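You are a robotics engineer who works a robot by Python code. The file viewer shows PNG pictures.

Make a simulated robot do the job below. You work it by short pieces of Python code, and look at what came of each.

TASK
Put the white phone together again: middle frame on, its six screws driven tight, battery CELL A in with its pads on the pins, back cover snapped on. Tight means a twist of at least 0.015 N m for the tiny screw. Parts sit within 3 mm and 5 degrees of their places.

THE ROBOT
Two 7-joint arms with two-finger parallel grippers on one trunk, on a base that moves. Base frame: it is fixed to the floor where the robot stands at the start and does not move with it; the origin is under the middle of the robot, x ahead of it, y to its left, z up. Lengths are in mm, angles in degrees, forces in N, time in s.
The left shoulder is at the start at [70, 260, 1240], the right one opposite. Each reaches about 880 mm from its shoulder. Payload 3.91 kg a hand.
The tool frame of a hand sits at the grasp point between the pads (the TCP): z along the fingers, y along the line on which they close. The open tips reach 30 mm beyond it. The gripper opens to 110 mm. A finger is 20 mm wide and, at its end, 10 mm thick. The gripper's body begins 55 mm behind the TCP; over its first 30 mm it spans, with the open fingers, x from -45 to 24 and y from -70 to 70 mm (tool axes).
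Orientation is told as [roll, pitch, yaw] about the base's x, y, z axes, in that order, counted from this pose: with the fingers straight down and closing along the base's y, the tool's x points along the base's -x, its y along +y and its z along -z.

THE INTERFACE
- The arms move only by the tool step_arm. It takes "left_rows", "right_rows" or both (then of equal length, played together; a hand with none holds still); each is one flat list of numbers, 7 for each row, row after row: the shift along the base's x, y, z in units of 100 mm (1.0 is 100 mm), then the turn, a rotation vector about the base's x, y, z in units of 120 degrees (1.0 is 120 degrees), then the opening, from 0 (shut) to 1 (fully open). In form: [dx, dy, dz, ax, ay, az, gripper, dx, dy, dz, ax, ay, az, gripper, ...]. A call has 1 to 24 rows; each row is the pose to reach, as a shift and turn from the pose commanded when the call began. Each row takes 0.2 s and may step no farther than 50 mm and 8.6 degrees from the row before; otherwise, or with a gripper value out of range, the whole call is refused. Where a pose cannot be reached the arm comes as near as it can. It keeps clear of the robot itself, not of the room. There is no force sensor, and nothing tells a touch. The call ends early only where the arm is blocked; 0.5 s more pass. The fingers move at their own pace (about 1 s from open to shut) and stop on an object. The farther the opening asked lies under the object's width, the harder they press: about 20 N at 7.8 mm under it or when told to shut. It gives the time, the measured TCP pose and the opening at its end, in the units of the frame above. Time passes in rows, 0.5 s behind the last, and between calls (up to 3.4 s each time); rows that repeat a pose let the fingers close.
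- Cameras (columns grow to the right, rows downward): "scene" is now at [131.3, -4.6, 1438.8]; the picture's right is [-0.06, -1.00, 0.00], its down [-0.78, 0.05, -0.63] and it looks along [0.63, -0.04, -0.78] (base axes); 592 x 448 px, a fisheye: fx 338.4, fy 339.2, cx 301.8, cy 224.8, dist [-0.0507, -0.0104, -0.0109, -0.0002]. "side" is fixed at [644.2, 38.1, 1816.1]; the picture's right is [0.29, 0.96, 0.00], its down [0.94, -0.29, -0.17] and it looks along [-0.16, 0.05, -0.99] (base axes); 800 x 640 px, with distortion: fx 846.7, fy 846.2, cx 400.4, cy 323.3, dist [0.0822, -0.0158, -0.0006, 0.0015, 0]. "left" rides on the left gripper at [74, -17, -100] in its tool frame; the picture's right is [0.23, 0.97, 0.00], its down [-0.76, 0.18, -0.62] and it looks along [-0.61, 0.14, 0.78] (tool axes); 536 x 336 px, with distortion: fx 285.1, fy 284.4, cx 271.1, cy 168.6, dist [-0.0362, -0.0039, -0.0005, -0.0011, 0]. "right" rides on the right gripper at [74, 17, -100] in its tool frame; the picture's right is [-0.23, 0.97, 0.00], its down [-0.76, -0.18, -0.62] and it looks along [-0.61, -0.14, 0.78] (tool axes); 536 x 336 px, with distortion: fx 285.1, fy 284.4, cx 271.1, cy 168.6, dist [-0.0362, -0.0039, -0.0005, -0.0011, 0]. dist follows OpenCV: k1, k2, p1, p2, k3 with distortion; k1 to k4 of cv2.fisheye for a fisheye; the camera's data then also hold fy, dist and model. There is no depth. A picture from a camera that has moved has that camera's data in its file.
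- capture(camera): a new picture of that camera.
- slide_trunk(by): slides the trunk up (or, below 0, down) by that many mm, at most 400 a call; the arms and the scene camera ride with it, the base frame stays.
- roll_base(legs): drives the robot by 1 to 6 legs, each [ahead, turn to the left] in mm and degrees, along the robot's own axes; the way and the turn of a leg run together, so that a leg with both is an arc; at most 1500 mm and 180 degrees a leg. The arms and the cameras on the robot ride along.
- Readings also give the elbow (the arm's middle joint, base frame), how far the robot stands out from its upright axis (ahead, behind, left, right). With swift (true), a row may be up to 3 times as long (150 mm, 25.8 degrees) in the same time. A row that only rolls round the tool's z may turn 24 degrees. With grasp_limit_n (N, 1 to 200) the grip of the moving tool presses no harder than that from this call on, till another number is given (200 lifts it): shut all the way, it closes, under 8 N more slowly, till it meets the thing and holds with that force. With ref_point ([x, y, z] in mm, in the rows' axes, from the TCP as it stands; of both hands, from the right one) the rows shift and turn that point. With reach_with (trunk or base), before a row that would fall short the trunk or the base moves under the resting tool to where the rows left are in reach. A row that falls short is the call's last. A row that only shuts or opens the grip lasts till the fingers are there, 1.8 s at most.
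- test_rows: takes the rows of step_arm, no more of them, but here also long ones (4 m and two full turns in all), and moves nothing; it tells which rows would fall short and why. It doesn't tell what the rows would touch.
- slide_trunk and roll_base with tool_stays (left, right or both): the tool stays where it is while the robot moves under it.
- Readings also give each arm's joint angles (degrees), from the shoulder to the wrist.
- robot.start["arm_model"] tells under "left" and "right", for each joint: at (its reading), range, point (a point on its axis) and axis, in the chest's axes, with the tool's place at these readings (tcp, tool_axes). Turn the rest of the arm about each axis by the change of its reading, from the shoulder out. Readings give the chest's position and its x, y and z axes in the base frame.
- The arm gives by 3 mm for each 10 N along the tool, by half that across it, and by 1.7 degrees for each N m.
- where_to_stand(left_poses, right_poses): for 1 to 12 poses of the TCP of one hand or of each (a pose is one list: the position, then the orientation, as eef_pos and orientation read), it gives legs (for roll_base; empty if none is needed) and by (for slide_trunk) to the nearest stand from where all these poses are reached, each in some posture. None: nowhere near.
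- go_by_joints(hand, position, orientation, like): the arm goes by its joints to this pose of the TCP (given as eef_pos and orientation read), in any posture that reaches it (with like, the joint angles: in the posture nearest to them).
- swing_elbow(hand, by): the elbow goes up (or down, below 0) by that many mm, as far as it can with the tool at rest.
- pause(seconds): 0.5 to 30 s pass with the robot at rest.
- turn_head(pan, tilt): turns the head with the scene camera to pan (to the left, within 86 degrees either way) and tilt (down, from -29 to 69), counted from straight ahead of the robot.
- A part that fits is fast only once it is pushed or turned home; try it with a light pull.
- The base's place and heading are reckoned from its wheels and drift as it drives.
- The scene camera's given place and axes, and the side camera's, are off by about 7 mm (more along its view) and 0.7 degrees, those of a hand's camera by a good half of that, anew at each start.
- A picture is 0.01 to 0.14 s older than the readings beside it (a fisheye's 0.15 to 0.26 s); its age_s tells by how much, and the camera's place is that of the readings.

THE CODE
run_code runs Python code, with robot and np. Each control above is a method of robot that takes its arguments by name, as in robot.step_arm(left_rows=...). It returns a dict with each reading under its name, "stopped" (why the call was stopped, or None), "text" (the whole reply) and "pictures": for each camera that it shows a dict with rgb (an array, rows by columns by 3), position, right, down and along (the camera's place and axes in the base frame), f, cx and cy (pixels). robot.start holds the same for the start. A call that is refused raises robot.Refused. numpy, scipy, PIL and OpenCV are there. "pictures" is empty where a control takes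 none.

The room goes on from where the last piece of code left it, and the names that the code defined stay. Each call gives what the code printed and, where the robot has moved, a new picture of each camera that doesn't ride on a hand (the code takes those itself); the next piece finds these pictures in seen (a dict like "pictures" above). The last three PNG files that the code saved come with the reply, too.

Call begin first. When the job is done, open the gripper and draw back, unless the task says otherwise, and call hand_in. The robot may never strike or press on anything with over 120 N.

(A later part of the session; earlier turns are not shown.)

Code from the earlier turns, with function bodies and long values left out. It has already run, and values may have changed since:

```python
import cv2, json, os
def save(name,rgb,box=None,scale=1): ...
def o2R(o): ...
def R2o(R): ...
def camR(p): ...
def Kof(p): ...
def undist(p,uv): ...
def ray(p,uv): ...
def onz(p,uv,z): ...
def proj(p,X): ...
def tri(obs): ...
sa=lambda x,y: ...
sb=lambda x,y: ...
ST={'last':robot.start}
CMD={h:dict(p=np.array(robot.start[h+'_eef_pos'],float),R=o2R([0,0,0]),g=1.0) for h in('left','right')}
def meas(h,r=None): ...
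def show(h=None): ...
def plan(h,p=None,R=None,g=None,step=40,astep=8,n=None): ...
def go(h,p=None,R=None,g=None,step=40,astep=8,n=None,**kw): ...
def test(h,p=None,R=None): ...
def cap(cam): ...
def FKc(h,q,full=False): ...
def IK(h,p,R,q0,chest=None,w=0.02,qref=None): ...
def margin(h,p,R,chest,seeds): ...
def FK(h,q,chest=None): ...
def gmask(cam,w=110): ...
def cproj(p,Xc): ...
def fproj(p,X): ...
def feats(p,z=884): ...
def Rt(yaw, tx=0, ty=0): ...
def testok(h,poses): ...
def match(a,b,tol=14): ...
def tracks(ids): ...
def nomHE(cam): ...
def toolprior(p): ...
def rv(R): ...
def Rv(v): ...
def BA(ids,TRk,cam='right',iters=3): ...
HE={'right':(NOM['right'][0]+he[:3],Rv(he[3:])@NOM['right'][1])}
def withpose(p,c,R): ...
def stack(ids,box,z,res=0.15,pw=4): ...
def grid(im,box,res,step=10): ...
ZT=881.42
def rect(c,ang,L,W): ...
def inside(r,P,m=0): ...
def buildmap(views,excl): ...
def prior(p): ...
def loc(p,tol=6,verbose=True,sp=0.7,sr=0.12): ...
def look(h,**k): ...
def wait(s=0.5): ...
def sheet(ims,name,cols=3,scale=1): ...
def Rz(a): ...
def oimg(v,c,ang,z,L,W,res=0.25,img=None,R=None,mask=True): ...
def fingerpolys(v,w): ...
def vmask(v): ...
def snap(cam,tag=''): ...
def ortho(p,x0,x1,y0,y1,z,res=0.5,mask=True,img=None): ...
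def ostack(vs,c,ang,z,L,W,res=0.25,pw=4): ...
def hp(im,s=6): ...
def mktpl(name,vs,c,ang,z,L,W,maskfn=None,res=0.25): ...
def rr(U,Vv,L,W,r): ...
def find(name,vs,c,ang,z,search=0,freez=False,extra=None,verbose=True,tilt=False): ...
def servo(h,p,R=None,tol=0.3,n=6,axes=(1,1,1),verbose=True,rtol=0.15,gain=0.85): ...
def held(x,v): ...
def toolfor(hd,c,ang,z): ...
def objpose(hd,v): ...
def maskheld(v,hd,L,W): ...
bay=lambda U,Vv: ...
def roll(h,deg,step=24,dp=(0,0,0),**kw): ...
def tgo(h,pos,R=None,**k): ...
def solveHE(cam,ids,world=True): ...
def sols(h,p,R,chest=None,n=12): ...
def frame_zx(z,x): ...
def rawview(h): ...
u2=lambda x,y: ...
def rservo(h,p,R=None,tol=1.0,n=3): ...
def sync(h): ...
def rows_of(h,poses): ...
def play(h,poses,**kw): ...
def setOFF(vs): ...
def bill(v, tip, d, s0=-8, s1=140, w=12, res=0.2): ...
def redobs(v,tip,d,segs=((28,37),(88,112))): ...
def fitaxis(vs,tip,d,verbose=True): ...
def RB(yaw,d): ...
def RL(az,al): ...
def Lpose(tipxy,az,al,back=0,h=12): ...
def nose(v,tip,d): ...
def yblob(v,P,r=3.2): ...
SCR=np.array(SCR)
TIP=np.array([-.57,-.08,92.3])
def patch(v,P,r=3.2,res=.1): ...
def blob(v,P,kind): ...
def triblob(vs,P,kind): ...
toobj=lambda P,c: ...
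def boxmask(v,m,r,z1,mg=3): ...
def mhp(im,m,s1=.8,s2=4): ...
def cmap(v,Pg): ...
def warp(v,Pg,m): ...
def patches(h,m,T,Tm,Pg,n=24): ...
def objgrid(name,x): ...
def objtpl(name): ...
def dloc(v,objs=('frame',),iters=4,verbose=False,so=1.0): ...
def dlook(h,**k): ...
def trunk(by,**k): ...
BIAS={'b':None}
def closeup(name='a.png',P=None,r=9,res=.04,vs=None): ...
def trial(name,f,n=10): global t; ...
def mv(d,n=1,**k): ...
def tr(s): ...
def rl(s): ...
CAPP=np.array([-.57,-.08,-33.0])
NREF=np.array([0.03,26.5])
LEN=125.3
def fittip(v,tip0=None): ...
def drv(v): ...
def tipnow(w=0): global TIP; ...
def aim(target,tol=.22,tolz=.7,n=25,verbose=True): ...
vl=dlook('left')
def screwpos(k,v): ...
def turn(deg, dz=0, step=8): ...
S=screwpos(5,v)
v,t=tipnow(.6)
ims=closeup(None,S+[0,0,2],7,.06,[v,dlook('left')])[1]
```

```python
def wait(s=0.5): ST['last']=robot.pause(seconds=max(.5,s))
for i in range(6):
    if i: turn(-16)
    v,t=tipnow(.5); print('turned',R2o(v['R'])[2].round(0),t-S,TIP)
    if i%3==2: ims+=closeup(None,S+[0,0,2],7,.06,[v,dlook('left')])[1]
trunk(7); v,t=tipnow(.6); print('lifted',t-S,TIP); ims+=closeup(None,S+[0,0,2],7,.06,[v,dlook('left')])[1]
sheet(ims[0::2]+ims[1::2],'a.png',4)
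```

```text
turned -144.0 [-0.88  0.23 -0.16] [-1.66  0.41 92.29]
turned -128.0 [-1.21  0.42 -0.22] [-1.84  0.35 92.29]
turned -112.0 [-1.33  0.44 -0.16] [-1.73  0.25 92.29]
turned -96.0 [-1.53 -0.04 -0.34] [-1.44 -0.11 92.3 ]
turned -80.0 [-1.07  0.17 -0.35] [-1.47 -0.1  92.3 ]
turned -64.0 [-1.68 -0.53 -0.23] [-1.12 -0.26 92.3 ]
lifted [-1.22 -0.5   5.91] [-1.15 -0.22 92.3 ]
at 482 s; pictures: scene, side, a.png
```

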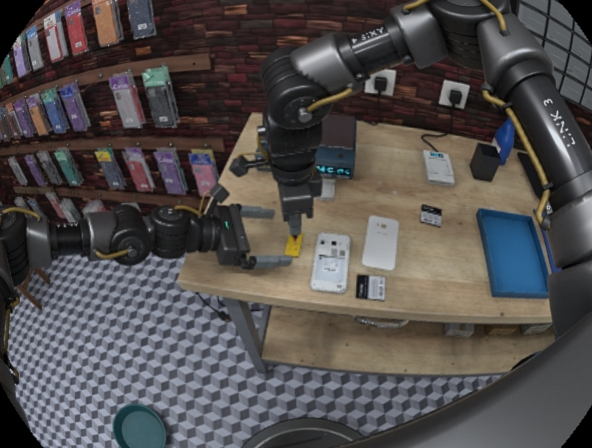

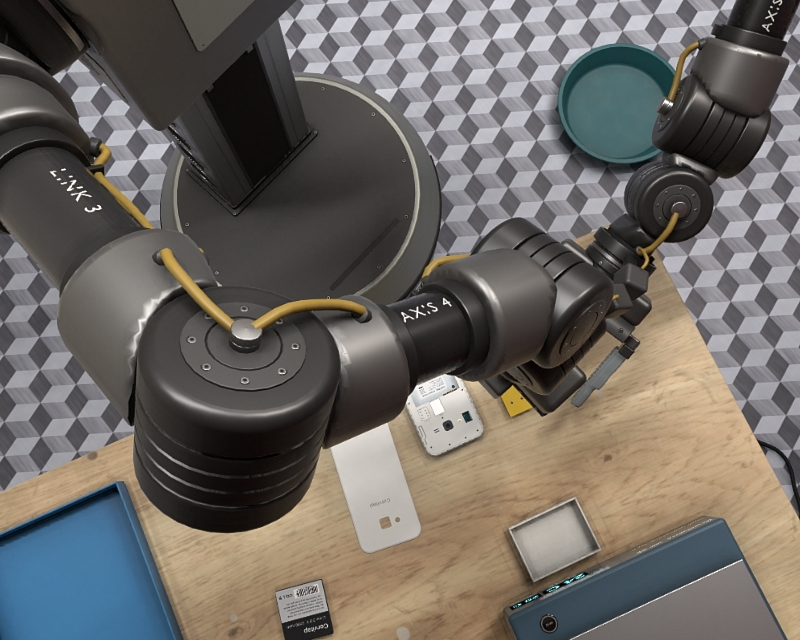

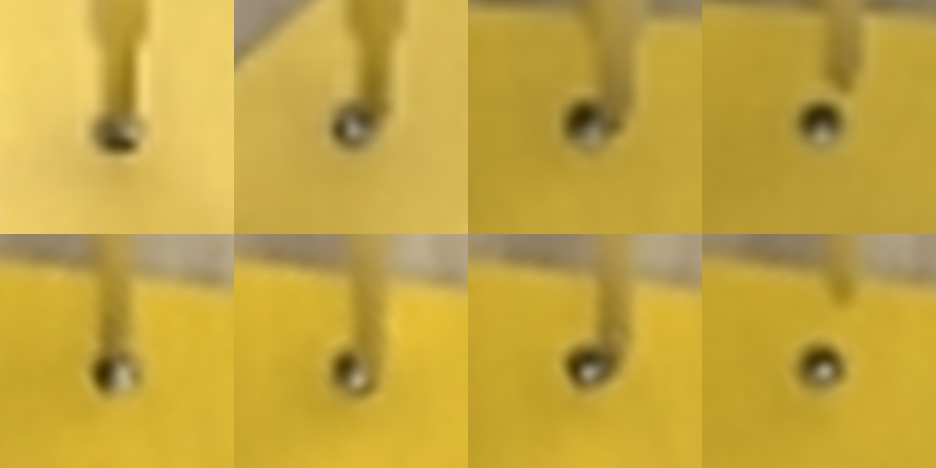

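```python
ims=[]
for yaw in (215,230,245,260,275):
    v,t=tipnow(); 
    if t[2]<894: trunk(895-t[2])
    turn(((R2o(CMD['right']['R'])[2]-yaw+180)%360)-180); v,t=tipnow(.5); S=screwpos(5,v)
    v,t=aim([*S[:2],892.5],tol=.8,tolz=1.2,verbose=False)
    v,t=aim([*S[:2],890.2],tolz=.55,verbose=False); e0=t-S
    trunk(886.9-t[2]); v,t=tipnow(.6); e1=t-S
    trunk(8); v,t=tipnow(.6); print(yaw,'screw',S,'before',e0,'pressed',e1,'TIP',TIP); im=closeup(None,S+[0,0,3],7,.06,[v,dlook('left')])[1];ims+=im
sheet(ims[0::2]+ims[1::2],'a.png',5)
```

```text
215 screw [575.39 172.58 888.35] before [0.09 0.15 1.44] pressed [-0.64  0.93 -0.11] TIP [-1.41 -0.19 92.3 ]
230 screw [575.77 172.57 888.35] before [-0.02  0.2   2.35] pressed [ 0.13  0.72 -0.06] TIP [-1.45 -0.17 92.3 ]
245 screw [575.76 172.69 888.35] before [0.1  0.18 2.14] pressed [ 0.2   0.4  -0.09] TIP [-1.42 -0.16 92.3 ]
260 screw [575.75 172.65 888.35] before [-0.22 -0.35  1.15] pressed [-0.3  -0.18 -0.04] TIP [-1.43 -0.13 92.3 ]
275 screw [575.83 172.69 888.35] before [-0.26  0.33  1.24] pressed [-0.3   0.75 -0.14] TIP [-1.24 -0.05 92.3 ]
at 618 s; pictures: scene, side, a.png
```

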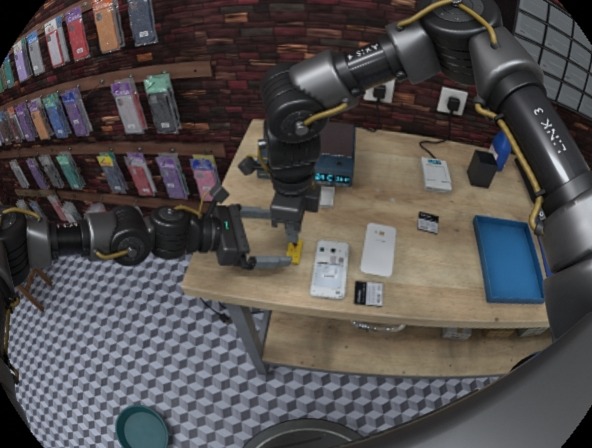

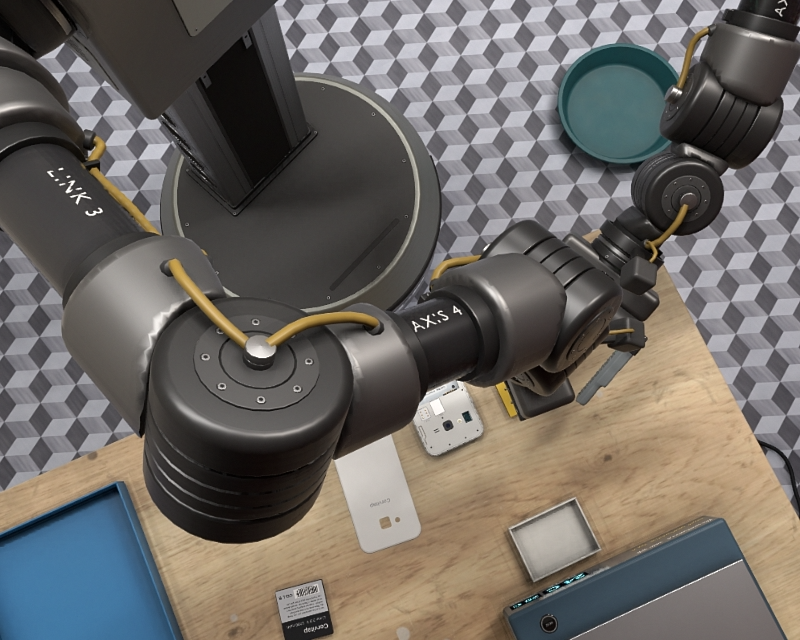

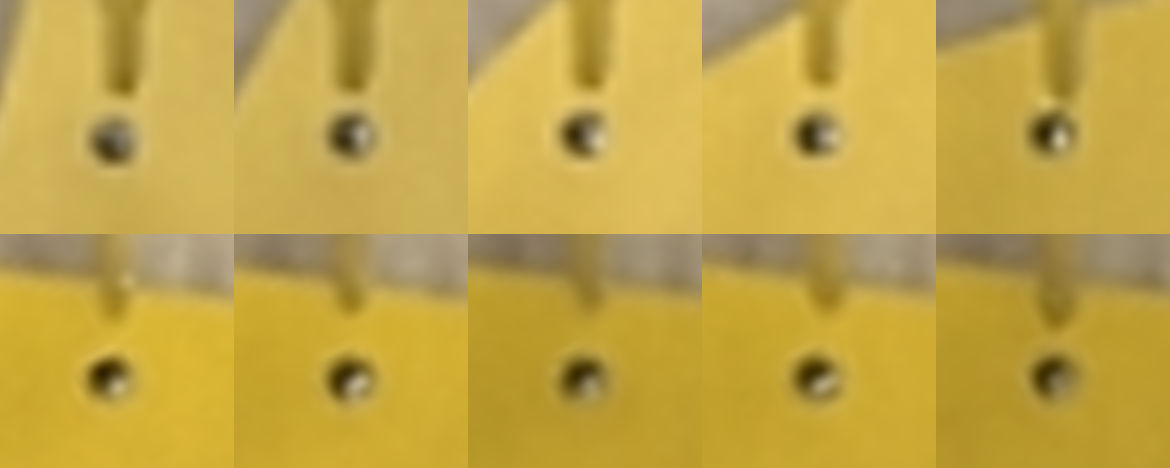

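```python
turn(75)
for nm,xy,z0 in [('holder',(582.5,180),888.3),('table',(585,152),881.6)]:
    v,t=tipnow(); go('right',CMD['right']['p']+[0,0,max(0,895-t[2])]); v,t=aim([*xy,895],tol=1,tolz=1.5,verbose=False)
    v,t=aim([*xy,z0+2],tol=1,tolz=.8,verbose=False)
    for i in range(4):
        go('right',CMD['right']['p']+[0,0,-1.2]); v,t=tipnow(.5); print(nm,t,(CMD['right']['p']-BIAS['b'])[2].round(2),TIP)
    go('right',CMD['right']['p']+[0,0,5])
go('right',CMD['right']['p']+[0,0,30]); show()
```

```text
holder [583.19 179.81 888.97] 889.01 [-1.34 -0.05 92.3 ]
holder [583.09 180.86 887.67] 887.81 [-1.31 -0.05 92.3 ]
holder [582.92 180.25 887.28] 886.61 [-1.21 -0.12 92.3 ]
holder [582.86 180.25 887.21] 885.41 [-1.17 -0.12 92.3 ]
table [584.68 151.47 882.36] 882.43 [-1.09 -0.15 92.3 ]
table [584.84 151.52 881.12] 881.23 [-1.11 -0.11 92.3 ]
table [584.79 151.61 880.9 ] 880.03 [-0.72 -0.1  92.3 ]
table [584.77 151.63 880.88] 878.83 [-1.24  0.04 92.3 ]
left t 641.3 pos [562.6, 226.1, 953.1] ori [0.1, 65.3, 125.5] w 109.7 cmd [560.48 224.16 949.94] [  0.  65. 125.] J [80.4, 20.7, -118.0, 90.8, 3.7, 10.8, -105.7]
right t 641.3 pos [586.3, 155.5, 1005.8] ori [-0.1, -0.2, -160.0] w 14.8 cmd [ 586.12  151.88 1005.19] [   0.    0. -160.] J [105.9, 14.8, -115.6, 99.9, -66.3, 11.7, 5.5]
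at 641 s; pictures: scene, side
```

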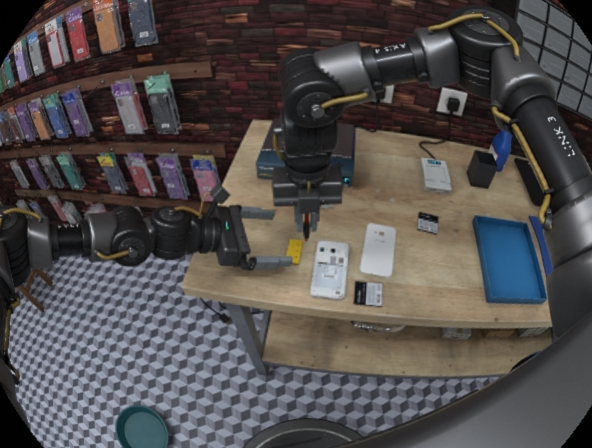

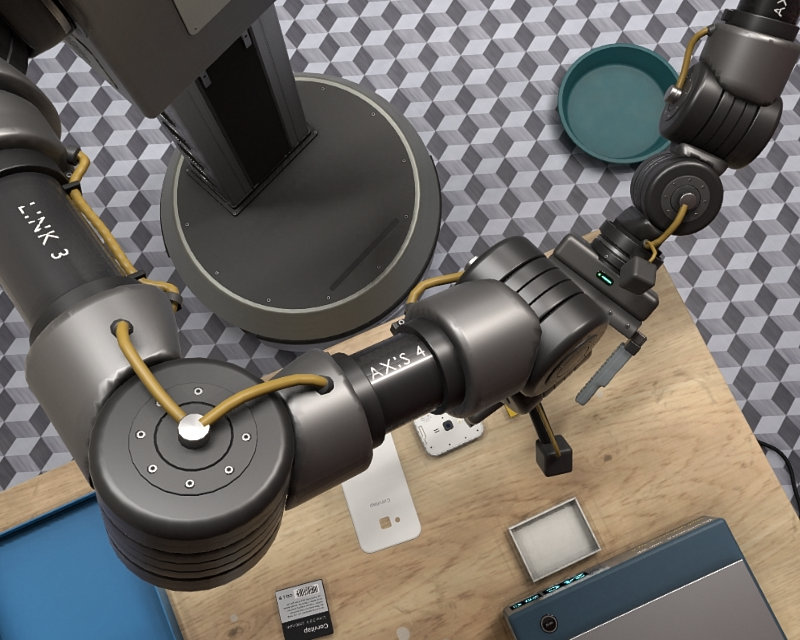

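```python
LEN=124.65
go('left',CMD['left']['p']+[0,0,-36],step=12)
v,t=tipnow(.5);S=screwpos(5,v);print(S)
ims=[]
for k in range(3):
    v,t=aim([*S[:2],894],tol=.8,tolz=1.2,verbose=False)
    v,t=aim([*S[:2],890.6],tol=.18,tolz=.55,verbose=False,n=40); e0=t-S
    d1=888.0-t[2];trunk(d1); v,t=tipnow(.6); e1=t-S;print(e0,e1)
    if np.hypot(*e1[:2])<.3:
        trunk(-2.6);d1-=2.6; v,t=tipnow(2); print('firm',t-S,TIP); ims+=closeup(None,S+[0,0,3],7,.06,[v,dlook('left')])[1]
        trunk(-d1);go('right',CMD['right']['p']+[0,0,5]); v,t=tipnow(.6); ims+=closeup(None,S+[0,0,3],7,.06,[v,dlook('left')])[1];break
    trunk(-d1);go('right',CMD['right']['p']+[0,0,4]);v,t=tipnow(.5);S=screwpos(5,v)
if ims: sheet(ims,'a.png',4)
```

```text
[575.74 172.62 888.35]
[-0.07 -0.03  2.72] [-0.26 -0.09  0.58]
firm [-1.97 -0.05 -0.52] [-2.57 -0.2  91.63]
at 680 s; pictures: scene, side, a.png
```

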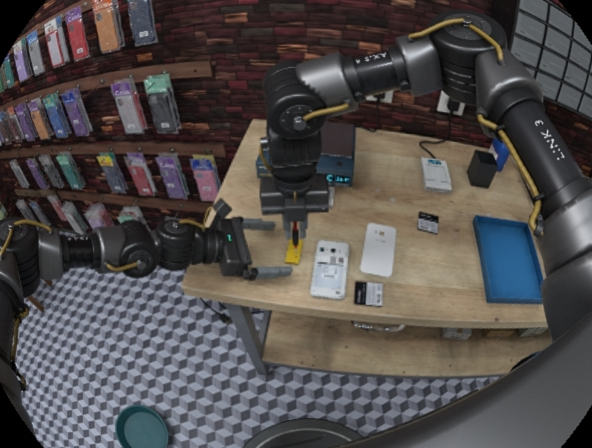

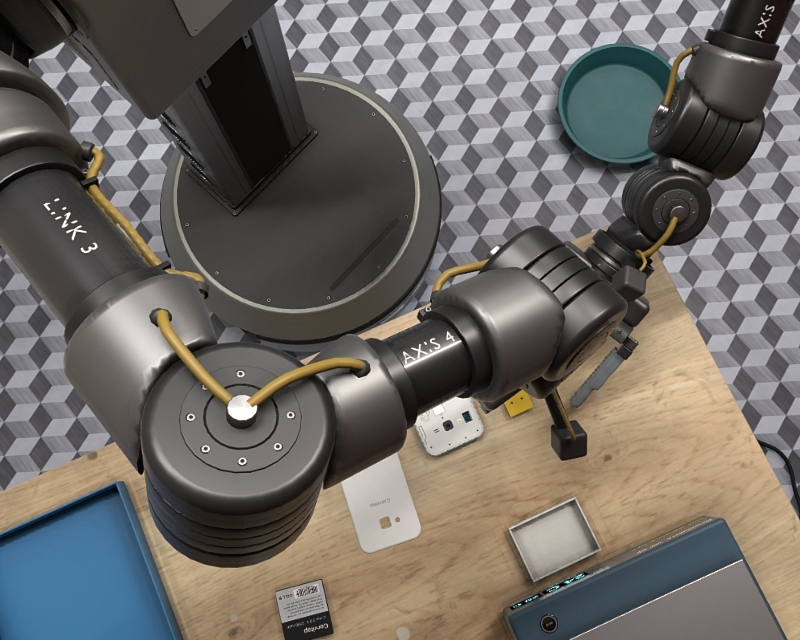

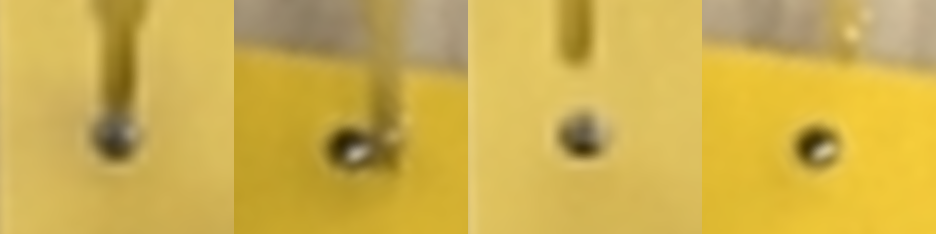

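```python
def recentre(xy=(585,152),goal=(0,0),tol=.3):
    v,t=tipnow(); go('right',CMD['right']['p']+[0,0,max(0,897-t[2])]); v,t=aim([*xy,897],tol=1.5,tolz=2,verbose=False)
    v,t=aim([*xy,884],tol=1.5,tolz=.8,verbose=False)
    go('right',CMD['right']['p']+[0,0,ZT-1.6-t[2]]);v,t=tipnow(.5)
    for i in range(14):
        e=np.r_[TIP[:2]-goal,0]
        if np.linalg.norm(e)<tol: break
        d=v['R']@e; d=d*max(1,.6/np.linalg.norm(d)); go('right',CMD['right']['p']+d);v,t=tipnow(.5); print(TIP[:2],end=' ')
    trunk(4);go('right',CMD['right']['p']+[0,0,12]);trunk(-4);v,t=tipnow(.5);print('recentred',TIP)
recentre()
```

```text
[-1.46  0.13] [-0.02  0.28] recentred [ 0.03  0.25 91.65]
at 692 s; pictures: scene, side
```

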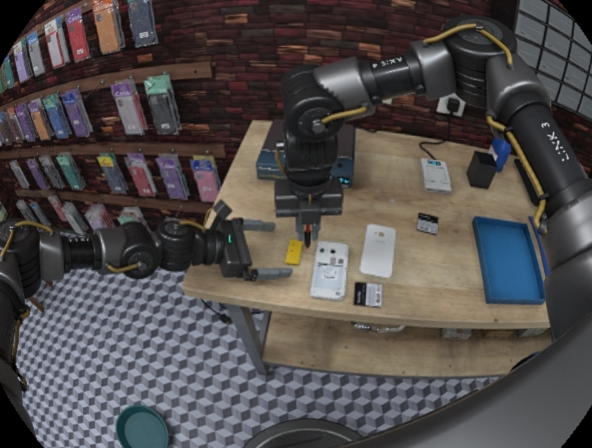

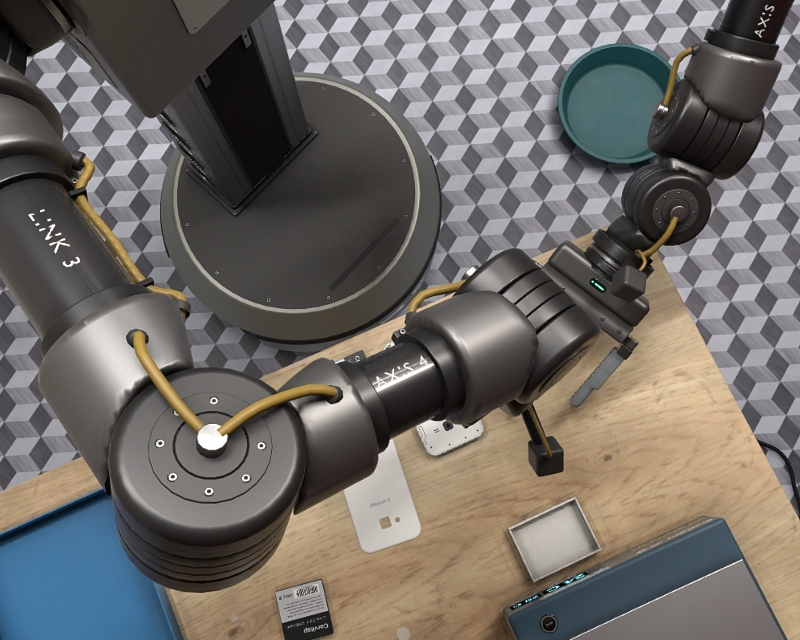

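```python
ims=[]
for k,zp in enumerate((889.3,888.6,888.2)):
    v,t=tipnow(.5);S=screwpos(5,v)
    v,t=aim([*S[:2],895],tol=.8,tolz=1.2,verbose=False)
    v,t=aim([*S[:2],890.6],tol=.22,tolz=.55,verbose=False,n=30); e0=t-S
    d1=zp-t[2];trunk(d1); v,t=tipnow(.6); print('touch',t-S)
    for j in range(4):
        roll('right',24); v,t=tipnow(.5); print('   ',t-S,TIP)
    trunk(-d1);go('right',CMD['right']['p']+[0,0,5]); v,t=tipnow(.6); ims+=closeup(None,S+[0,0,3],7,.06,[v,dlook('left')])[1]
    if yblob(v,S) is None or np.linalg.norm(screwpos(5,v)-S)>.6: break
    roll('right',-96)
sheet(ims,'a.png',6)
```

```text
touch [ 0.48 -0.51  0.66]
    [0.66 0.01 0.73] [ 0.06  0.25 91.65]
    [ 0.7  -0.71  0.72] [ 0.1   0.28 91.65]
    [0.47 0.07 0.66] [ 0.02  0.32 91.65]
    [ 1.07 -0.16  0.62] [-0.1   0.4  91.65]
touch [ 0.18 -0.61  0.63]
    [ 0.17 -0.75  0.69] [-0.16  0.22 91.65]
    [-0.17 -0.08  0.72] [-0.11  0.26 91.65]
    [-0.36  0.2   0.47] [-0.13  0.34 91.65]
    [ 0.05 -0.05  0.65] [-0.19  0.38 91.65]
touch [0.29 0.31 0.67]
    [0.12 0.83 0.51] [-0.46  0.24 91.65]
    [-0.    0.8   0.44] [-0.71  0.25 91.65]
    [1.03 1.73 0.25] [-0.75  0.32 91.65]
    [ 0.99  0.93 -0.26] [-0.84  0.41 91.65]
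at 760 s; pictures: scene, side, a.png
```

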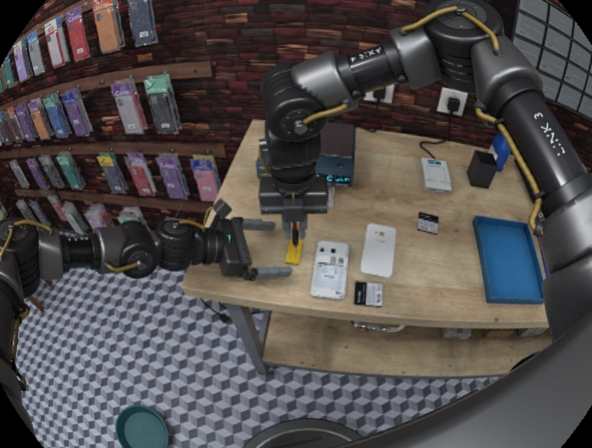

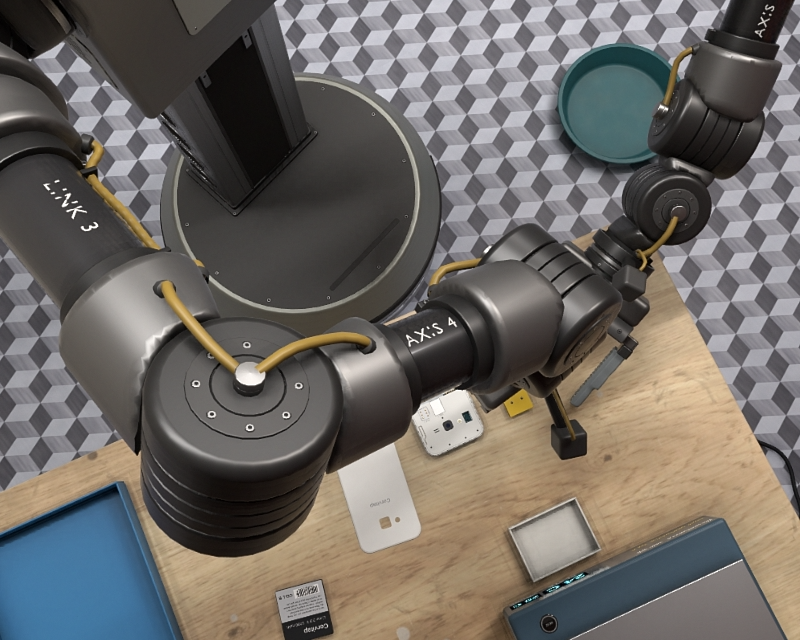

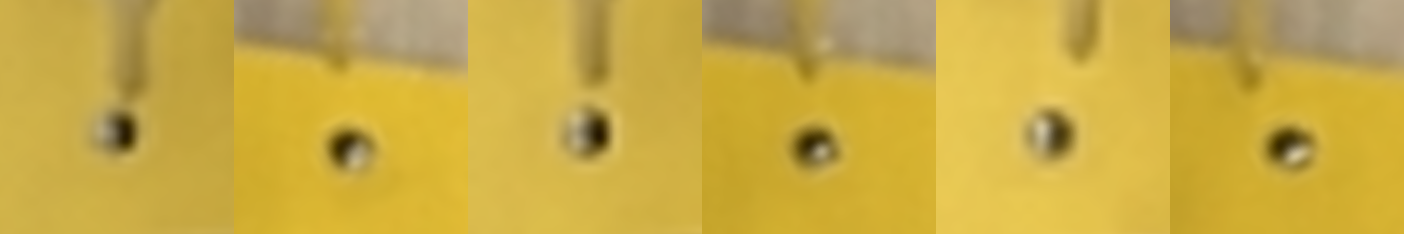

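```python
tgo('right',[575,150,1060],[0,0,190],step=20); tgo('right',[600,-40,1080],[0,0,190],step=25)
tgo('left',[520,280,1000],step=20); tgo('left',[480,300,1050],[0,0,140]); tgo('left',[470,320,1060],[0,0,230]); show()
for h,p in (('left',[508,115,920]),('left',[520,62,920]),('left',[630,78,920]),('left',[605,189,920]),('right',[508,115,985]),('right',[626,131,985])):
    print(h,p); sols(h,p,[0,0,270 if h=='left' else 190],[120,100,1240,0],5)
```

```text
left t 771.3 pos [470.7, 322.6, 1062.9] ori [0.0, 0.3, -129.9] w 109.7 cmd [ 470.  320. 1060.] [   0.    0. -130.] J [113.9, 8.8, -114.9, 100.4, -65.2, 19.4, 19.2]
right t 771.3 pos [600.4, -41.4, 1081.3] ori [-0.1, 0.2, -169.9] w 14.8 cmd [ 600.  -40. 1080.] [   0.    0. -170.] J [125.5, 43.1, -124.1, 128.0, -67.9, 14.6, 11.5]
left [508, 115, 920]
left [520, 62, 920]
left [630, 78, 920]
    [  96.   -6. -112.   80.  -69.    9.   87.] elbow(chest) [442. 191.  25.] margin 15.0
left [605, 189, 920]
    [  99.   10. -117.  102.  -64.    4.   91.] elbow(chest) [445. 298.  48.] margin 20.0
right [508, 115, 985]
    [ 111.   -6. -112.  113.  -60.   10.   17.] elbow(chest) [ 424. -193.  120.] margin 17.0
right [626, 131, 985]
at 771 s; pictures: scene, side
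```

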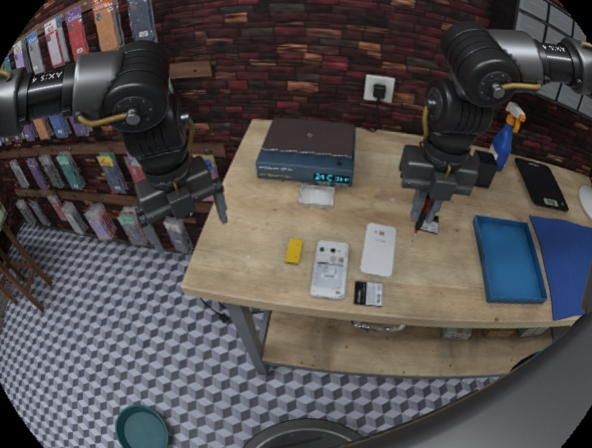

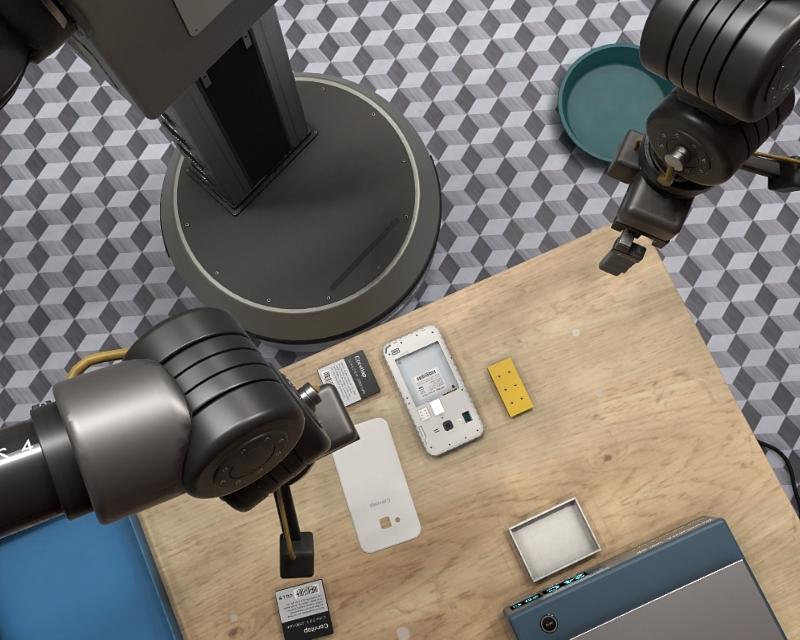

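```python
for base in ([120,100,1240,0],[100,100,1240,0],[140,100,1240,0]):
  print(base)
  for h,p in (('left',[508,115,920]),('left',[520,62,920]),('left',[630,78,920]),('left',[605,189,920]),('right',[508,115,985]),('right',[626,131,985]),('right',[520,62,985])):
    q,e=IK(h,np.array(p,float),[0,0,270 if h=='left' else 190],np.array([100,0,-115,100,-62,8,90 if h=='left' else 10.]),base,w=.05); print('  ',h,p,q.round(0),round(e,2))
```

```text
[120, 100, 1240, 0]
   left [508, 115, 920] [ 100.   -3. -115.  114.  -62.   -0.  114.] 0.0
   left [520, 62, 920] [ 100.   -9. -114.  103.  -63.    4.  111.] 0.0
   left [630, 78, 920] [  98.   -7. -117.   81.  -64.   12.   89.] 0.0
   left [605, 189, 920] [ 100.   10. -118.  102.  -62.    4.   91.] 0.0
   right [508, 115, 985] [ 111.   -6. -112.  113.  -60.   10.   17.] 0.0
   right [626, 131, 985] [ 108.   -8. -117.   85.  -61.   20.   -6.] 0.0
   right [520, 62, 985] [ 111.    2. -114.  118.  -60.    8.   14.] 0.0
[100, 100, 1240, 0]
   left [508, 115, 920] [ 100.   -2. -115.  110.  -62.    1.  110.] 0.0
   left [520, 62, 920] [ 100.   -9. -114.   99.  -63.    5.  107.] 0.0
   left [630, 78, 920] [  98.   -8. -117.   76.  -64.   14.   85.] 0.0
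   left [605, 189, 920] [ 100.    9. -118.   97.  -62.    6.   87.] 0.0
   right [508, 115, 985] [ 110.   -5. -113.  109.  -60.   11.   13.] 0.0
   right [626, 131, 985] [ 107.   -9. -119.   80.  -62.   22.  -10.] 0.0
   right [520, 62, 985] [ 110.    3. -115.  114.  -60.    9.   10.] 0.0
[140, 100, 1240, 0]
   left [508, 115, 920] [ 101.   -4. -115.  117.  -62.   -2.  118.] 0.0
   left [520, 62, 920] [ 100.  -10. -114.  107.  -63.    2.  115.] 0.0
   left [630, 78, 920] [  99.   -7. -116.   87.  -63.   10.   94.] 0.0
   left [605, 189, 920] [ 100.   10. -118.  107.  -62.    3.   95.] 0.0
   right [508, 115, 985] [ 111.   -7. -111.  116.  -60.    9.   21.] 0.0
   right [626, 131, 985] [ 109.   -8. -116.   90.  -61.   18.   -2.] 0.0
   right [520, 62, 985] [ 111.    1. -113.  122.  -60.    6.   18.] 0.0
at 771 s; pictures: none, as the robot has not moved
```

```python
r=robot.roll_base(legs=[[0,39],[114,0],[0,-68.5]]); ST['last']=r; print(r['robot x, y, heading'],r['stopped']); sync('left');sync('right');show()
ST['last']=robot.turn_head(pan=0,tilt=55)
vs=[]
for pos,o in [([570,-60,1050],[0,0,190])]:
    if tgo('right',pos,o): vs.append(loc(snap('right'),tol=25,sp=15,sr=2))
for pos,o in [([575,220,1000],[0,0,240]),([575,190,960],[0,0,278])]:
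    if tgo('left',pos,o): vs.append(loc(snap('left'),tol=25,sp=15,sr=2))
setOFF(vs); vs=[dloc(loc(v),verbose=True) for v in vs]; setOFF(vs); print(fittip(vs[0]))
```

```text
[115.3, 100.0, 2.0] None
left t 777.4 pos [616.6, 195.5, 1063.4] ori [-0.1, 0.1, -159.7] w 109.7 cmd [ 615.75  195.04 1062.19] [  -0.1     0.1  -159.72] J [114.2, 8.4, -115.8, 100.4, -64.3, 19.6, 19.3]
right t 777.4 pos [550.1, -184.5, 1082.3] ori [-0.2, 0.1, 160.5] w 14.8 cmd [ 549.08 -184.93 1081.09] [ -0.2    0.1  160.48] J [125.1, 43.0, -124.0, 127.8, -67.8, 14.4, 11.4]
loc 636 p [ 575.44  -57.28 1050.35] o [  -0.3    -0.17 -169.32] n 379 / 505 sd [0.23 0.09 0.06] vs read [4.48 2.86 1.25]
loc 637 p [ 576.9   220.26 1000.23] o [   0.      0.15 -119.58] n 362 / 487 sd [0.09 0.09 0.08] vs read [2.09 1.92 1.39]
loc 638 p [578.22 189.52 962.28] o [ -0.19   0.25 -81.26] n 150 / 215 sd [0.1  0.09 0.09] vs read [2.66 2.02 0.45]
OFF -0.007189019835034051 [ 0.52  0.51 -2.17] res [ 0.44  0.96  1.1  -0.65 -0.08 -0.29  0.21 -0.88 -0.81]
loc 636 p [ 575.23  -57.39 1050.34] o [  -0.31   -0.1  -169.33] n 391 / 476 sd [0.19 0.09 0.06] vs read [0.23 0.84 1.09]
636 [ 575.29  -57.41 1050.49] [  -0.3    -0.1  -169.31] [148, 40] 1 [0.1  0.07 0.1 ] {'frame': array([569.8 ,  97.94,   8.05, 889.35])}
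loc 637 p [ 576.96  220.34 1000.18] o [  -0.      0.1  -119.57] n 356 / 430 sd [0.09 0.09 0.08] vs read [-0.59 -0.   -0.34]
637 [ 576.8   220.16 1000.15] [   0.03    0.16 -119.59] [255, 34] 1 [0.03 0.03 0.02] {'frame': array([569.84,  97.7 ,   7.85, 889.35])}
loc 638 p [578.15 189.61 962.28] o [ -0.16   0.19 -81.26] n 152 / 194 sd [0.09 0.09 0.08] vs read [ 0.14 -0.78 -0.81]
638 [578.23 189.51 962.3 ] [ -0.2    0.19 -81.28] [177, 28] 1 [0.03 0.04 0.02] {'frame': array([569.82,  97.51,   7.85, 889.35])}
OFF -0.010591611826881028 [ 0.48  0.49 -2.16] res [ 0.44  0.94  1.13 -0.66 -0.08 -0.35  0.23 -0.86 -0.79]
[ 0.45  0.52 91.64]
at 783 s; pictures: scene, side
```

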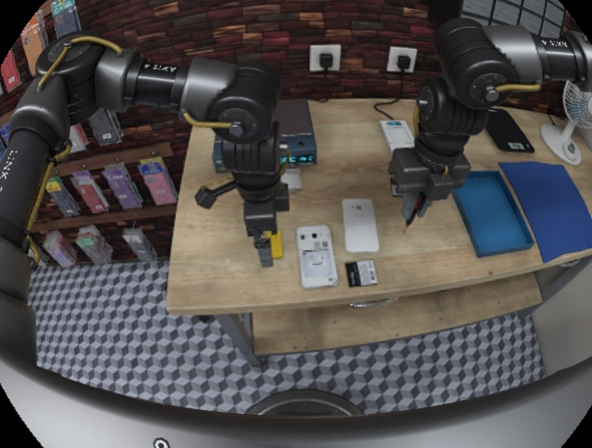

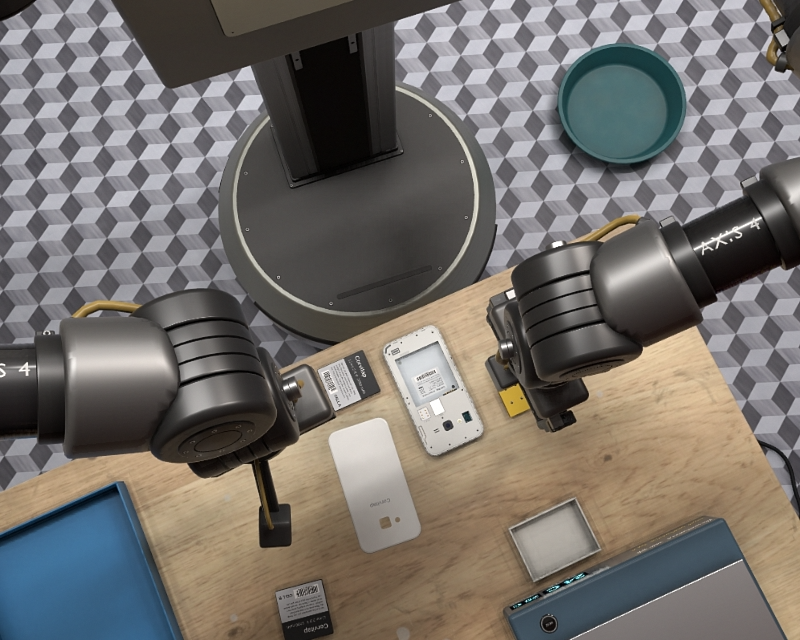

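```python
tgo('right',[560,-120,1060],[0,0,180])
def tview(v,P,r=12,res=.05):
    # close-up round a point given in tool axes
    return patch(v,v['p']+v['R']@np.array(P,float),r,res)[0]
def overlay(v,P,pts,r=12,res=.05):
    Pw=v['p']+v['R']@np.array(P,float); im,A_,B_,e1,e2,ok=patch(v,Pw,r,res); im=im.copy()
    n=Pw-v['position'];D=np.linalg.norm(n);n/=D
    for q in pts:
        w=v['p']+v['R']@np.array(q,float)-v['position'];w=w*D/(w@n)-n*D
        cv2.circle(im,(int(round((w@e1+r)/res)),int(round((w@e2+r)/res))),2,(255,0,0),-1)
    return im
tgo('left',[583,172,925],[0,0,278.2],step=15)
ims=[]
for w in (7,2.5,0):
    go('left',g=w/110,grasp_limit_n=200);go('left',n=4); v=dlook('left'); print(w,ST['last']['left_width'],v['p'])
    ims.append(overlay(v,(5,0,29.3),[(x,s*w/2,29.3) for x in(10,5,0,-10) for s in(1,-1)]))
sheet(ims,'a.png',3);save('b.png',v['rgb'],None,1.6)
```

```text
7 7.9 [584.89 170.87 927.49]
2.5 1.5 [584.57 171.66 928.04]
0 0.2 [584.74 171.55 927.87]
at 791 s; pictures: scene, side, a.png, b.png
```

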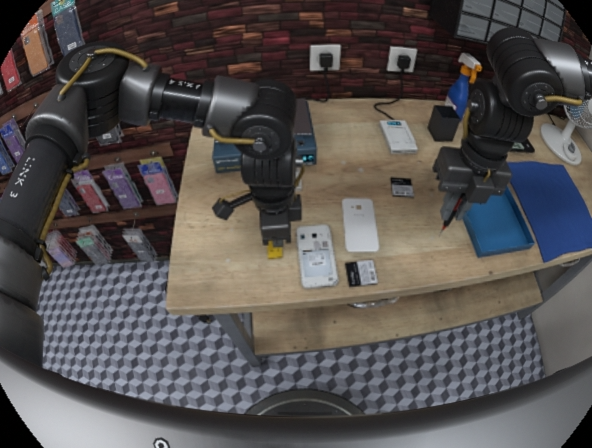

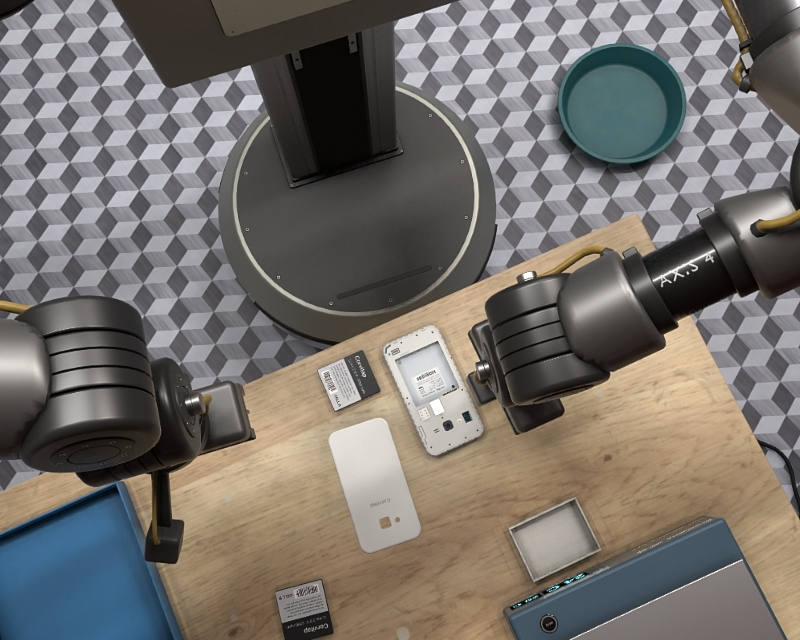

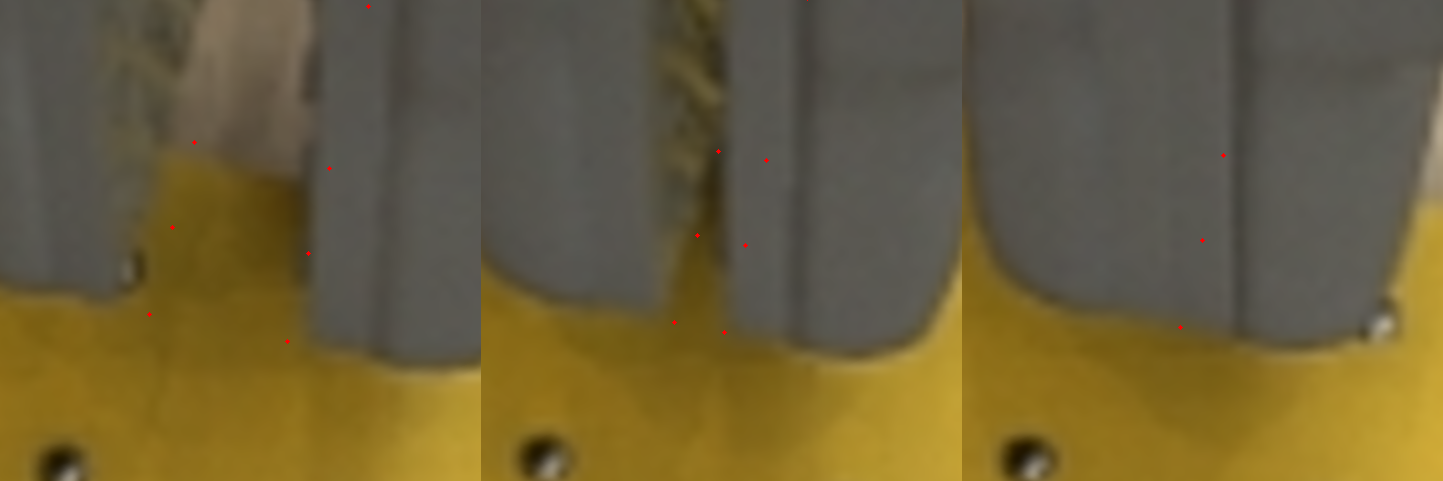

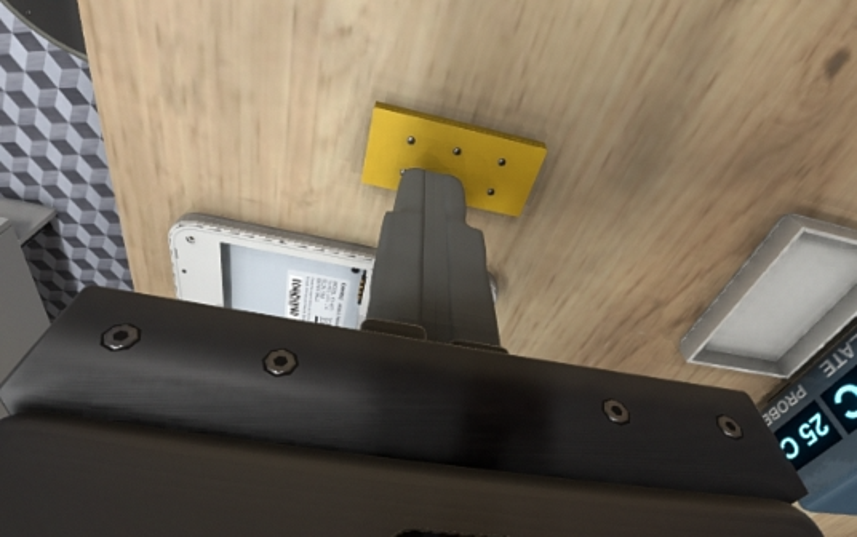

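```python
def aimh(h,pt,target,tol=.3,tolz=.7,n=25,verbose=True,R=None,rtol=.3):
    pt=np.array(pt,float);bs=[]
    for i in range(n+1):
        wait(.6);v=dlook(h);t=v['p']+v['R']@pt;g=target(v) if callable(target) else np.array(target,float);e=g-t
        er=np.zeros(3) if R is None else rv(R@v['R'].T)
        bs.append(CMD[h]['p']-t);b=.5*np.mean(bs[-5:],0)+.5*bs[-1]
        if (np.hypot(*e[:2])<tol and abs(e[2])<tolz and np.linalg.norm(er)<rtol) or i==n: break
        d=g+b-CMD[h]['p']
        if np.linalg.norm(d)<.7: d[2]=np.sqrt(.7**2-d[0]**2-d[1]**2)*(1 if d[2]>-.15 else -1)
        go(h,CMD[h]['p']+d,Rv(er*.8)@CMD[h]['R'] if np.linalg.norm(er)>=rtol else None,step=10)
    if verbose: print('aim',h,i,t,'err',e,er)
    return v,t
def ptnow(h,pt,w=.6):
    wait(w);v=dlook(h);return v,v['p']+v['R']@np.array(pt,float)
GP_=np.array([7,0,29.3]);RP=o2R([0,0,278.2])
go('left',g=12/110);go('left',n=2);go('left',g=4.8/110);go('left',n=3);print(ST['last']['left_width'])
v,t=aimh('left',GP_,[575.7,166,895],tol=1,tolz=1.5,R=RP)
o=yblob(v,S); S=onz(v,o[0],888.35) if o else S; print('screw',S,o is not None)
v,t=aimh('left',GP_,[*S[:2],890.3],tol=.35,tolz=.6)
ims=[overlay(v,(5,0,29.3),[GP_])]
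for i in range(4):
    trunk(-1); v,t=ptnow('left',GP_); print(t-[*S[:2],887.9],R2o(v['R']))
ims.append(overlay(v,(5,0,29.3),[GP_])); sheet(ims,'a.png',2)
```

```text
4.2
aim left 7 [575.83 165.71 895.59] err [-0.13  0.29 -0.59] [-0.06 -0.12  0.11]
screw [575.56 172.58 888.35] True
aim left 19 [575.64 172.9  890.33] err [-0.09 -0.32 -0.03] [0. 0. 0.]
[0.18 0.35 2.06] [ -0.1    0.02 -81.9 ]
[-0.14  0.46  1.03] [ -0.1    0.03 -81.92]
[ 0.05  0.32 -0.11] [ -0.09   0.03 -81.91]
[ 0.16  0.3  -0.36] [ -0.04   0.03 -81.91]
at 828 s; pictures: scene, side, a.png
```

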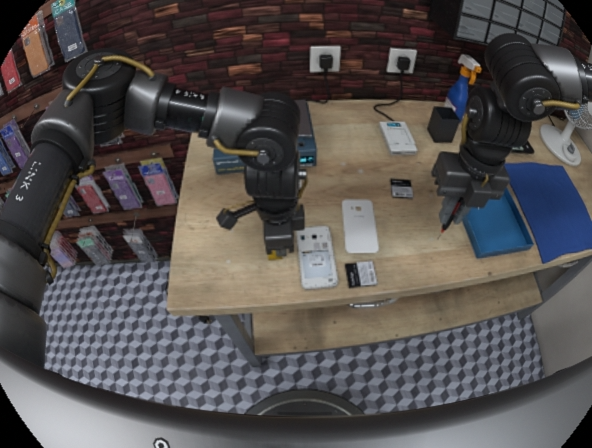

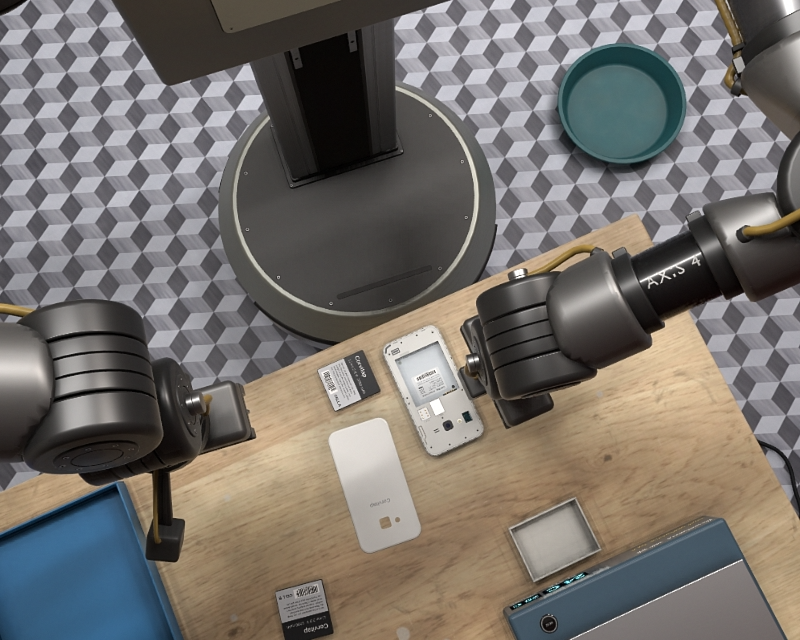

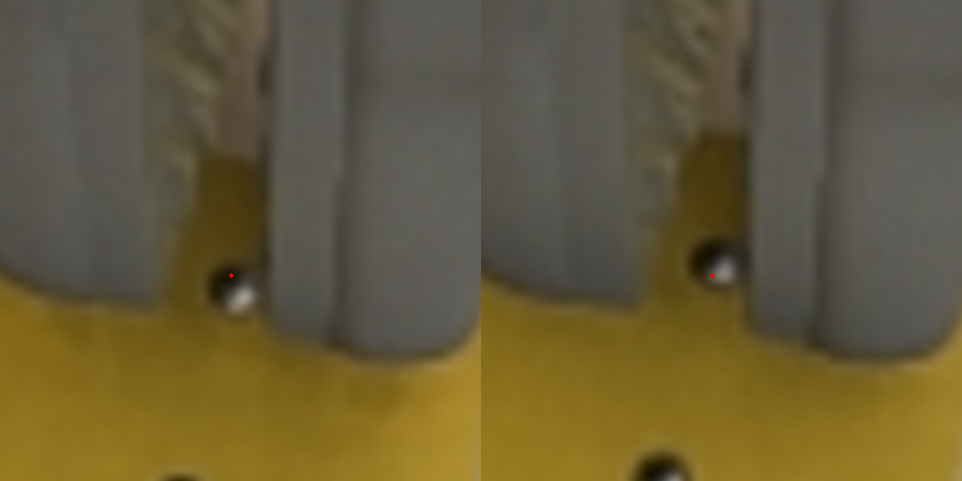

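```python
GP_=np.array([7,0,28.95])
go('left',g=.5/110);go('left',n=4); v,t=ptnow('left',GP_); print(ST['last']['left_width'],t-[*S[:2],887.9]); ims=[overlay(v,(6,0,29.3),[],8)]
trunk(2.2); v,t=ptnow('left',GP_); print(ST['last']['left_width'],t-[*S[:2],887.9]); ims+=[overlay(v,(6,0,29.3),[],8)]
sheet(ims,'a.png',2,1.3)
```

```text
1.6 [-0.93  0.93 -0.02]
1.6 [-0.62  0.82  1.12]
at 832 s; pictures: scene, side, a.png
```

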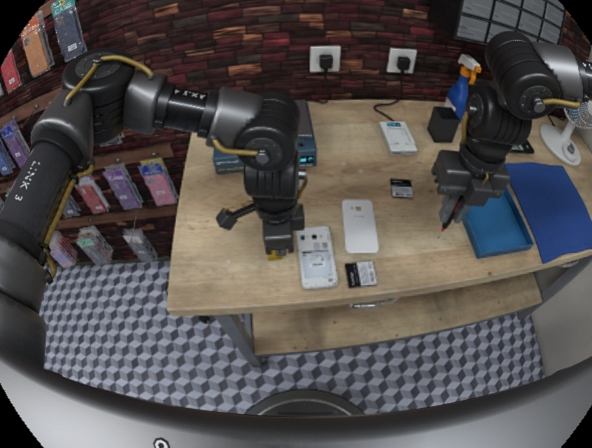

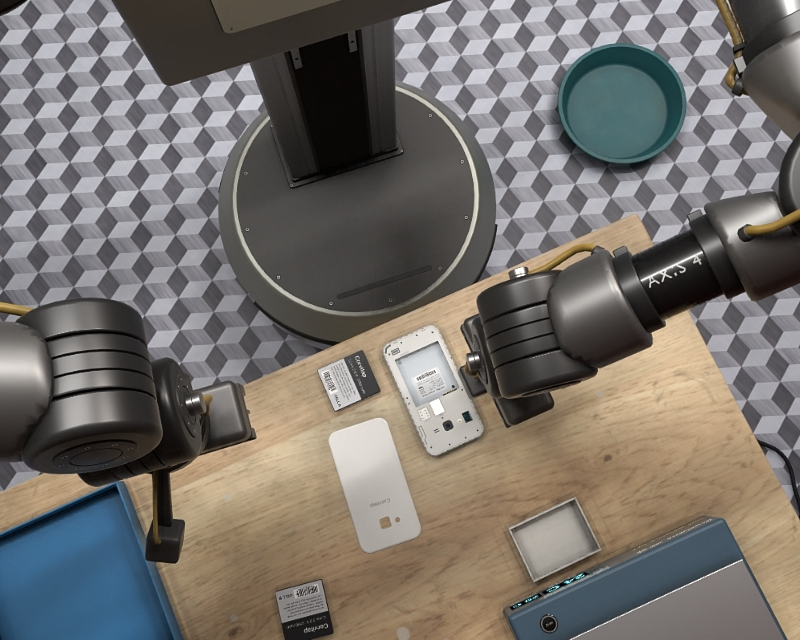

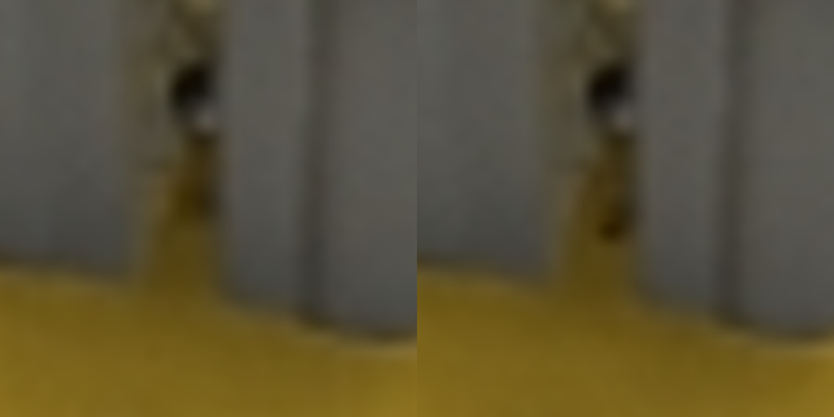

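```python
go('left',CMD['left']['p']+[0,0,20],step=5); go('left',CMD['left']['p']+[0,25,65],step=12); v,t=ptnow('left',GP_); print(t,ST['last']['left_width'])
ims=[overlay(v,(6,0,24),[],10)]
tg=v['p']+v['R']@[6,0,21]; RO=RL(98.2,30); pO=tg-RO@[42,18,48]; print(pO); 
sols('right',pO,RO,None,6)
sheet(ims,'a.png',1)
```

```text
[575.12 199.   973.09] 1.6
[566.37 133.52 968.67]
    [  60.   30.  -78.  105.  -41.    6. -123.] elbow(chest) [ 372. -422. -163.] margin 39.0
at 835 s; pictures: scene, side, a.png
```

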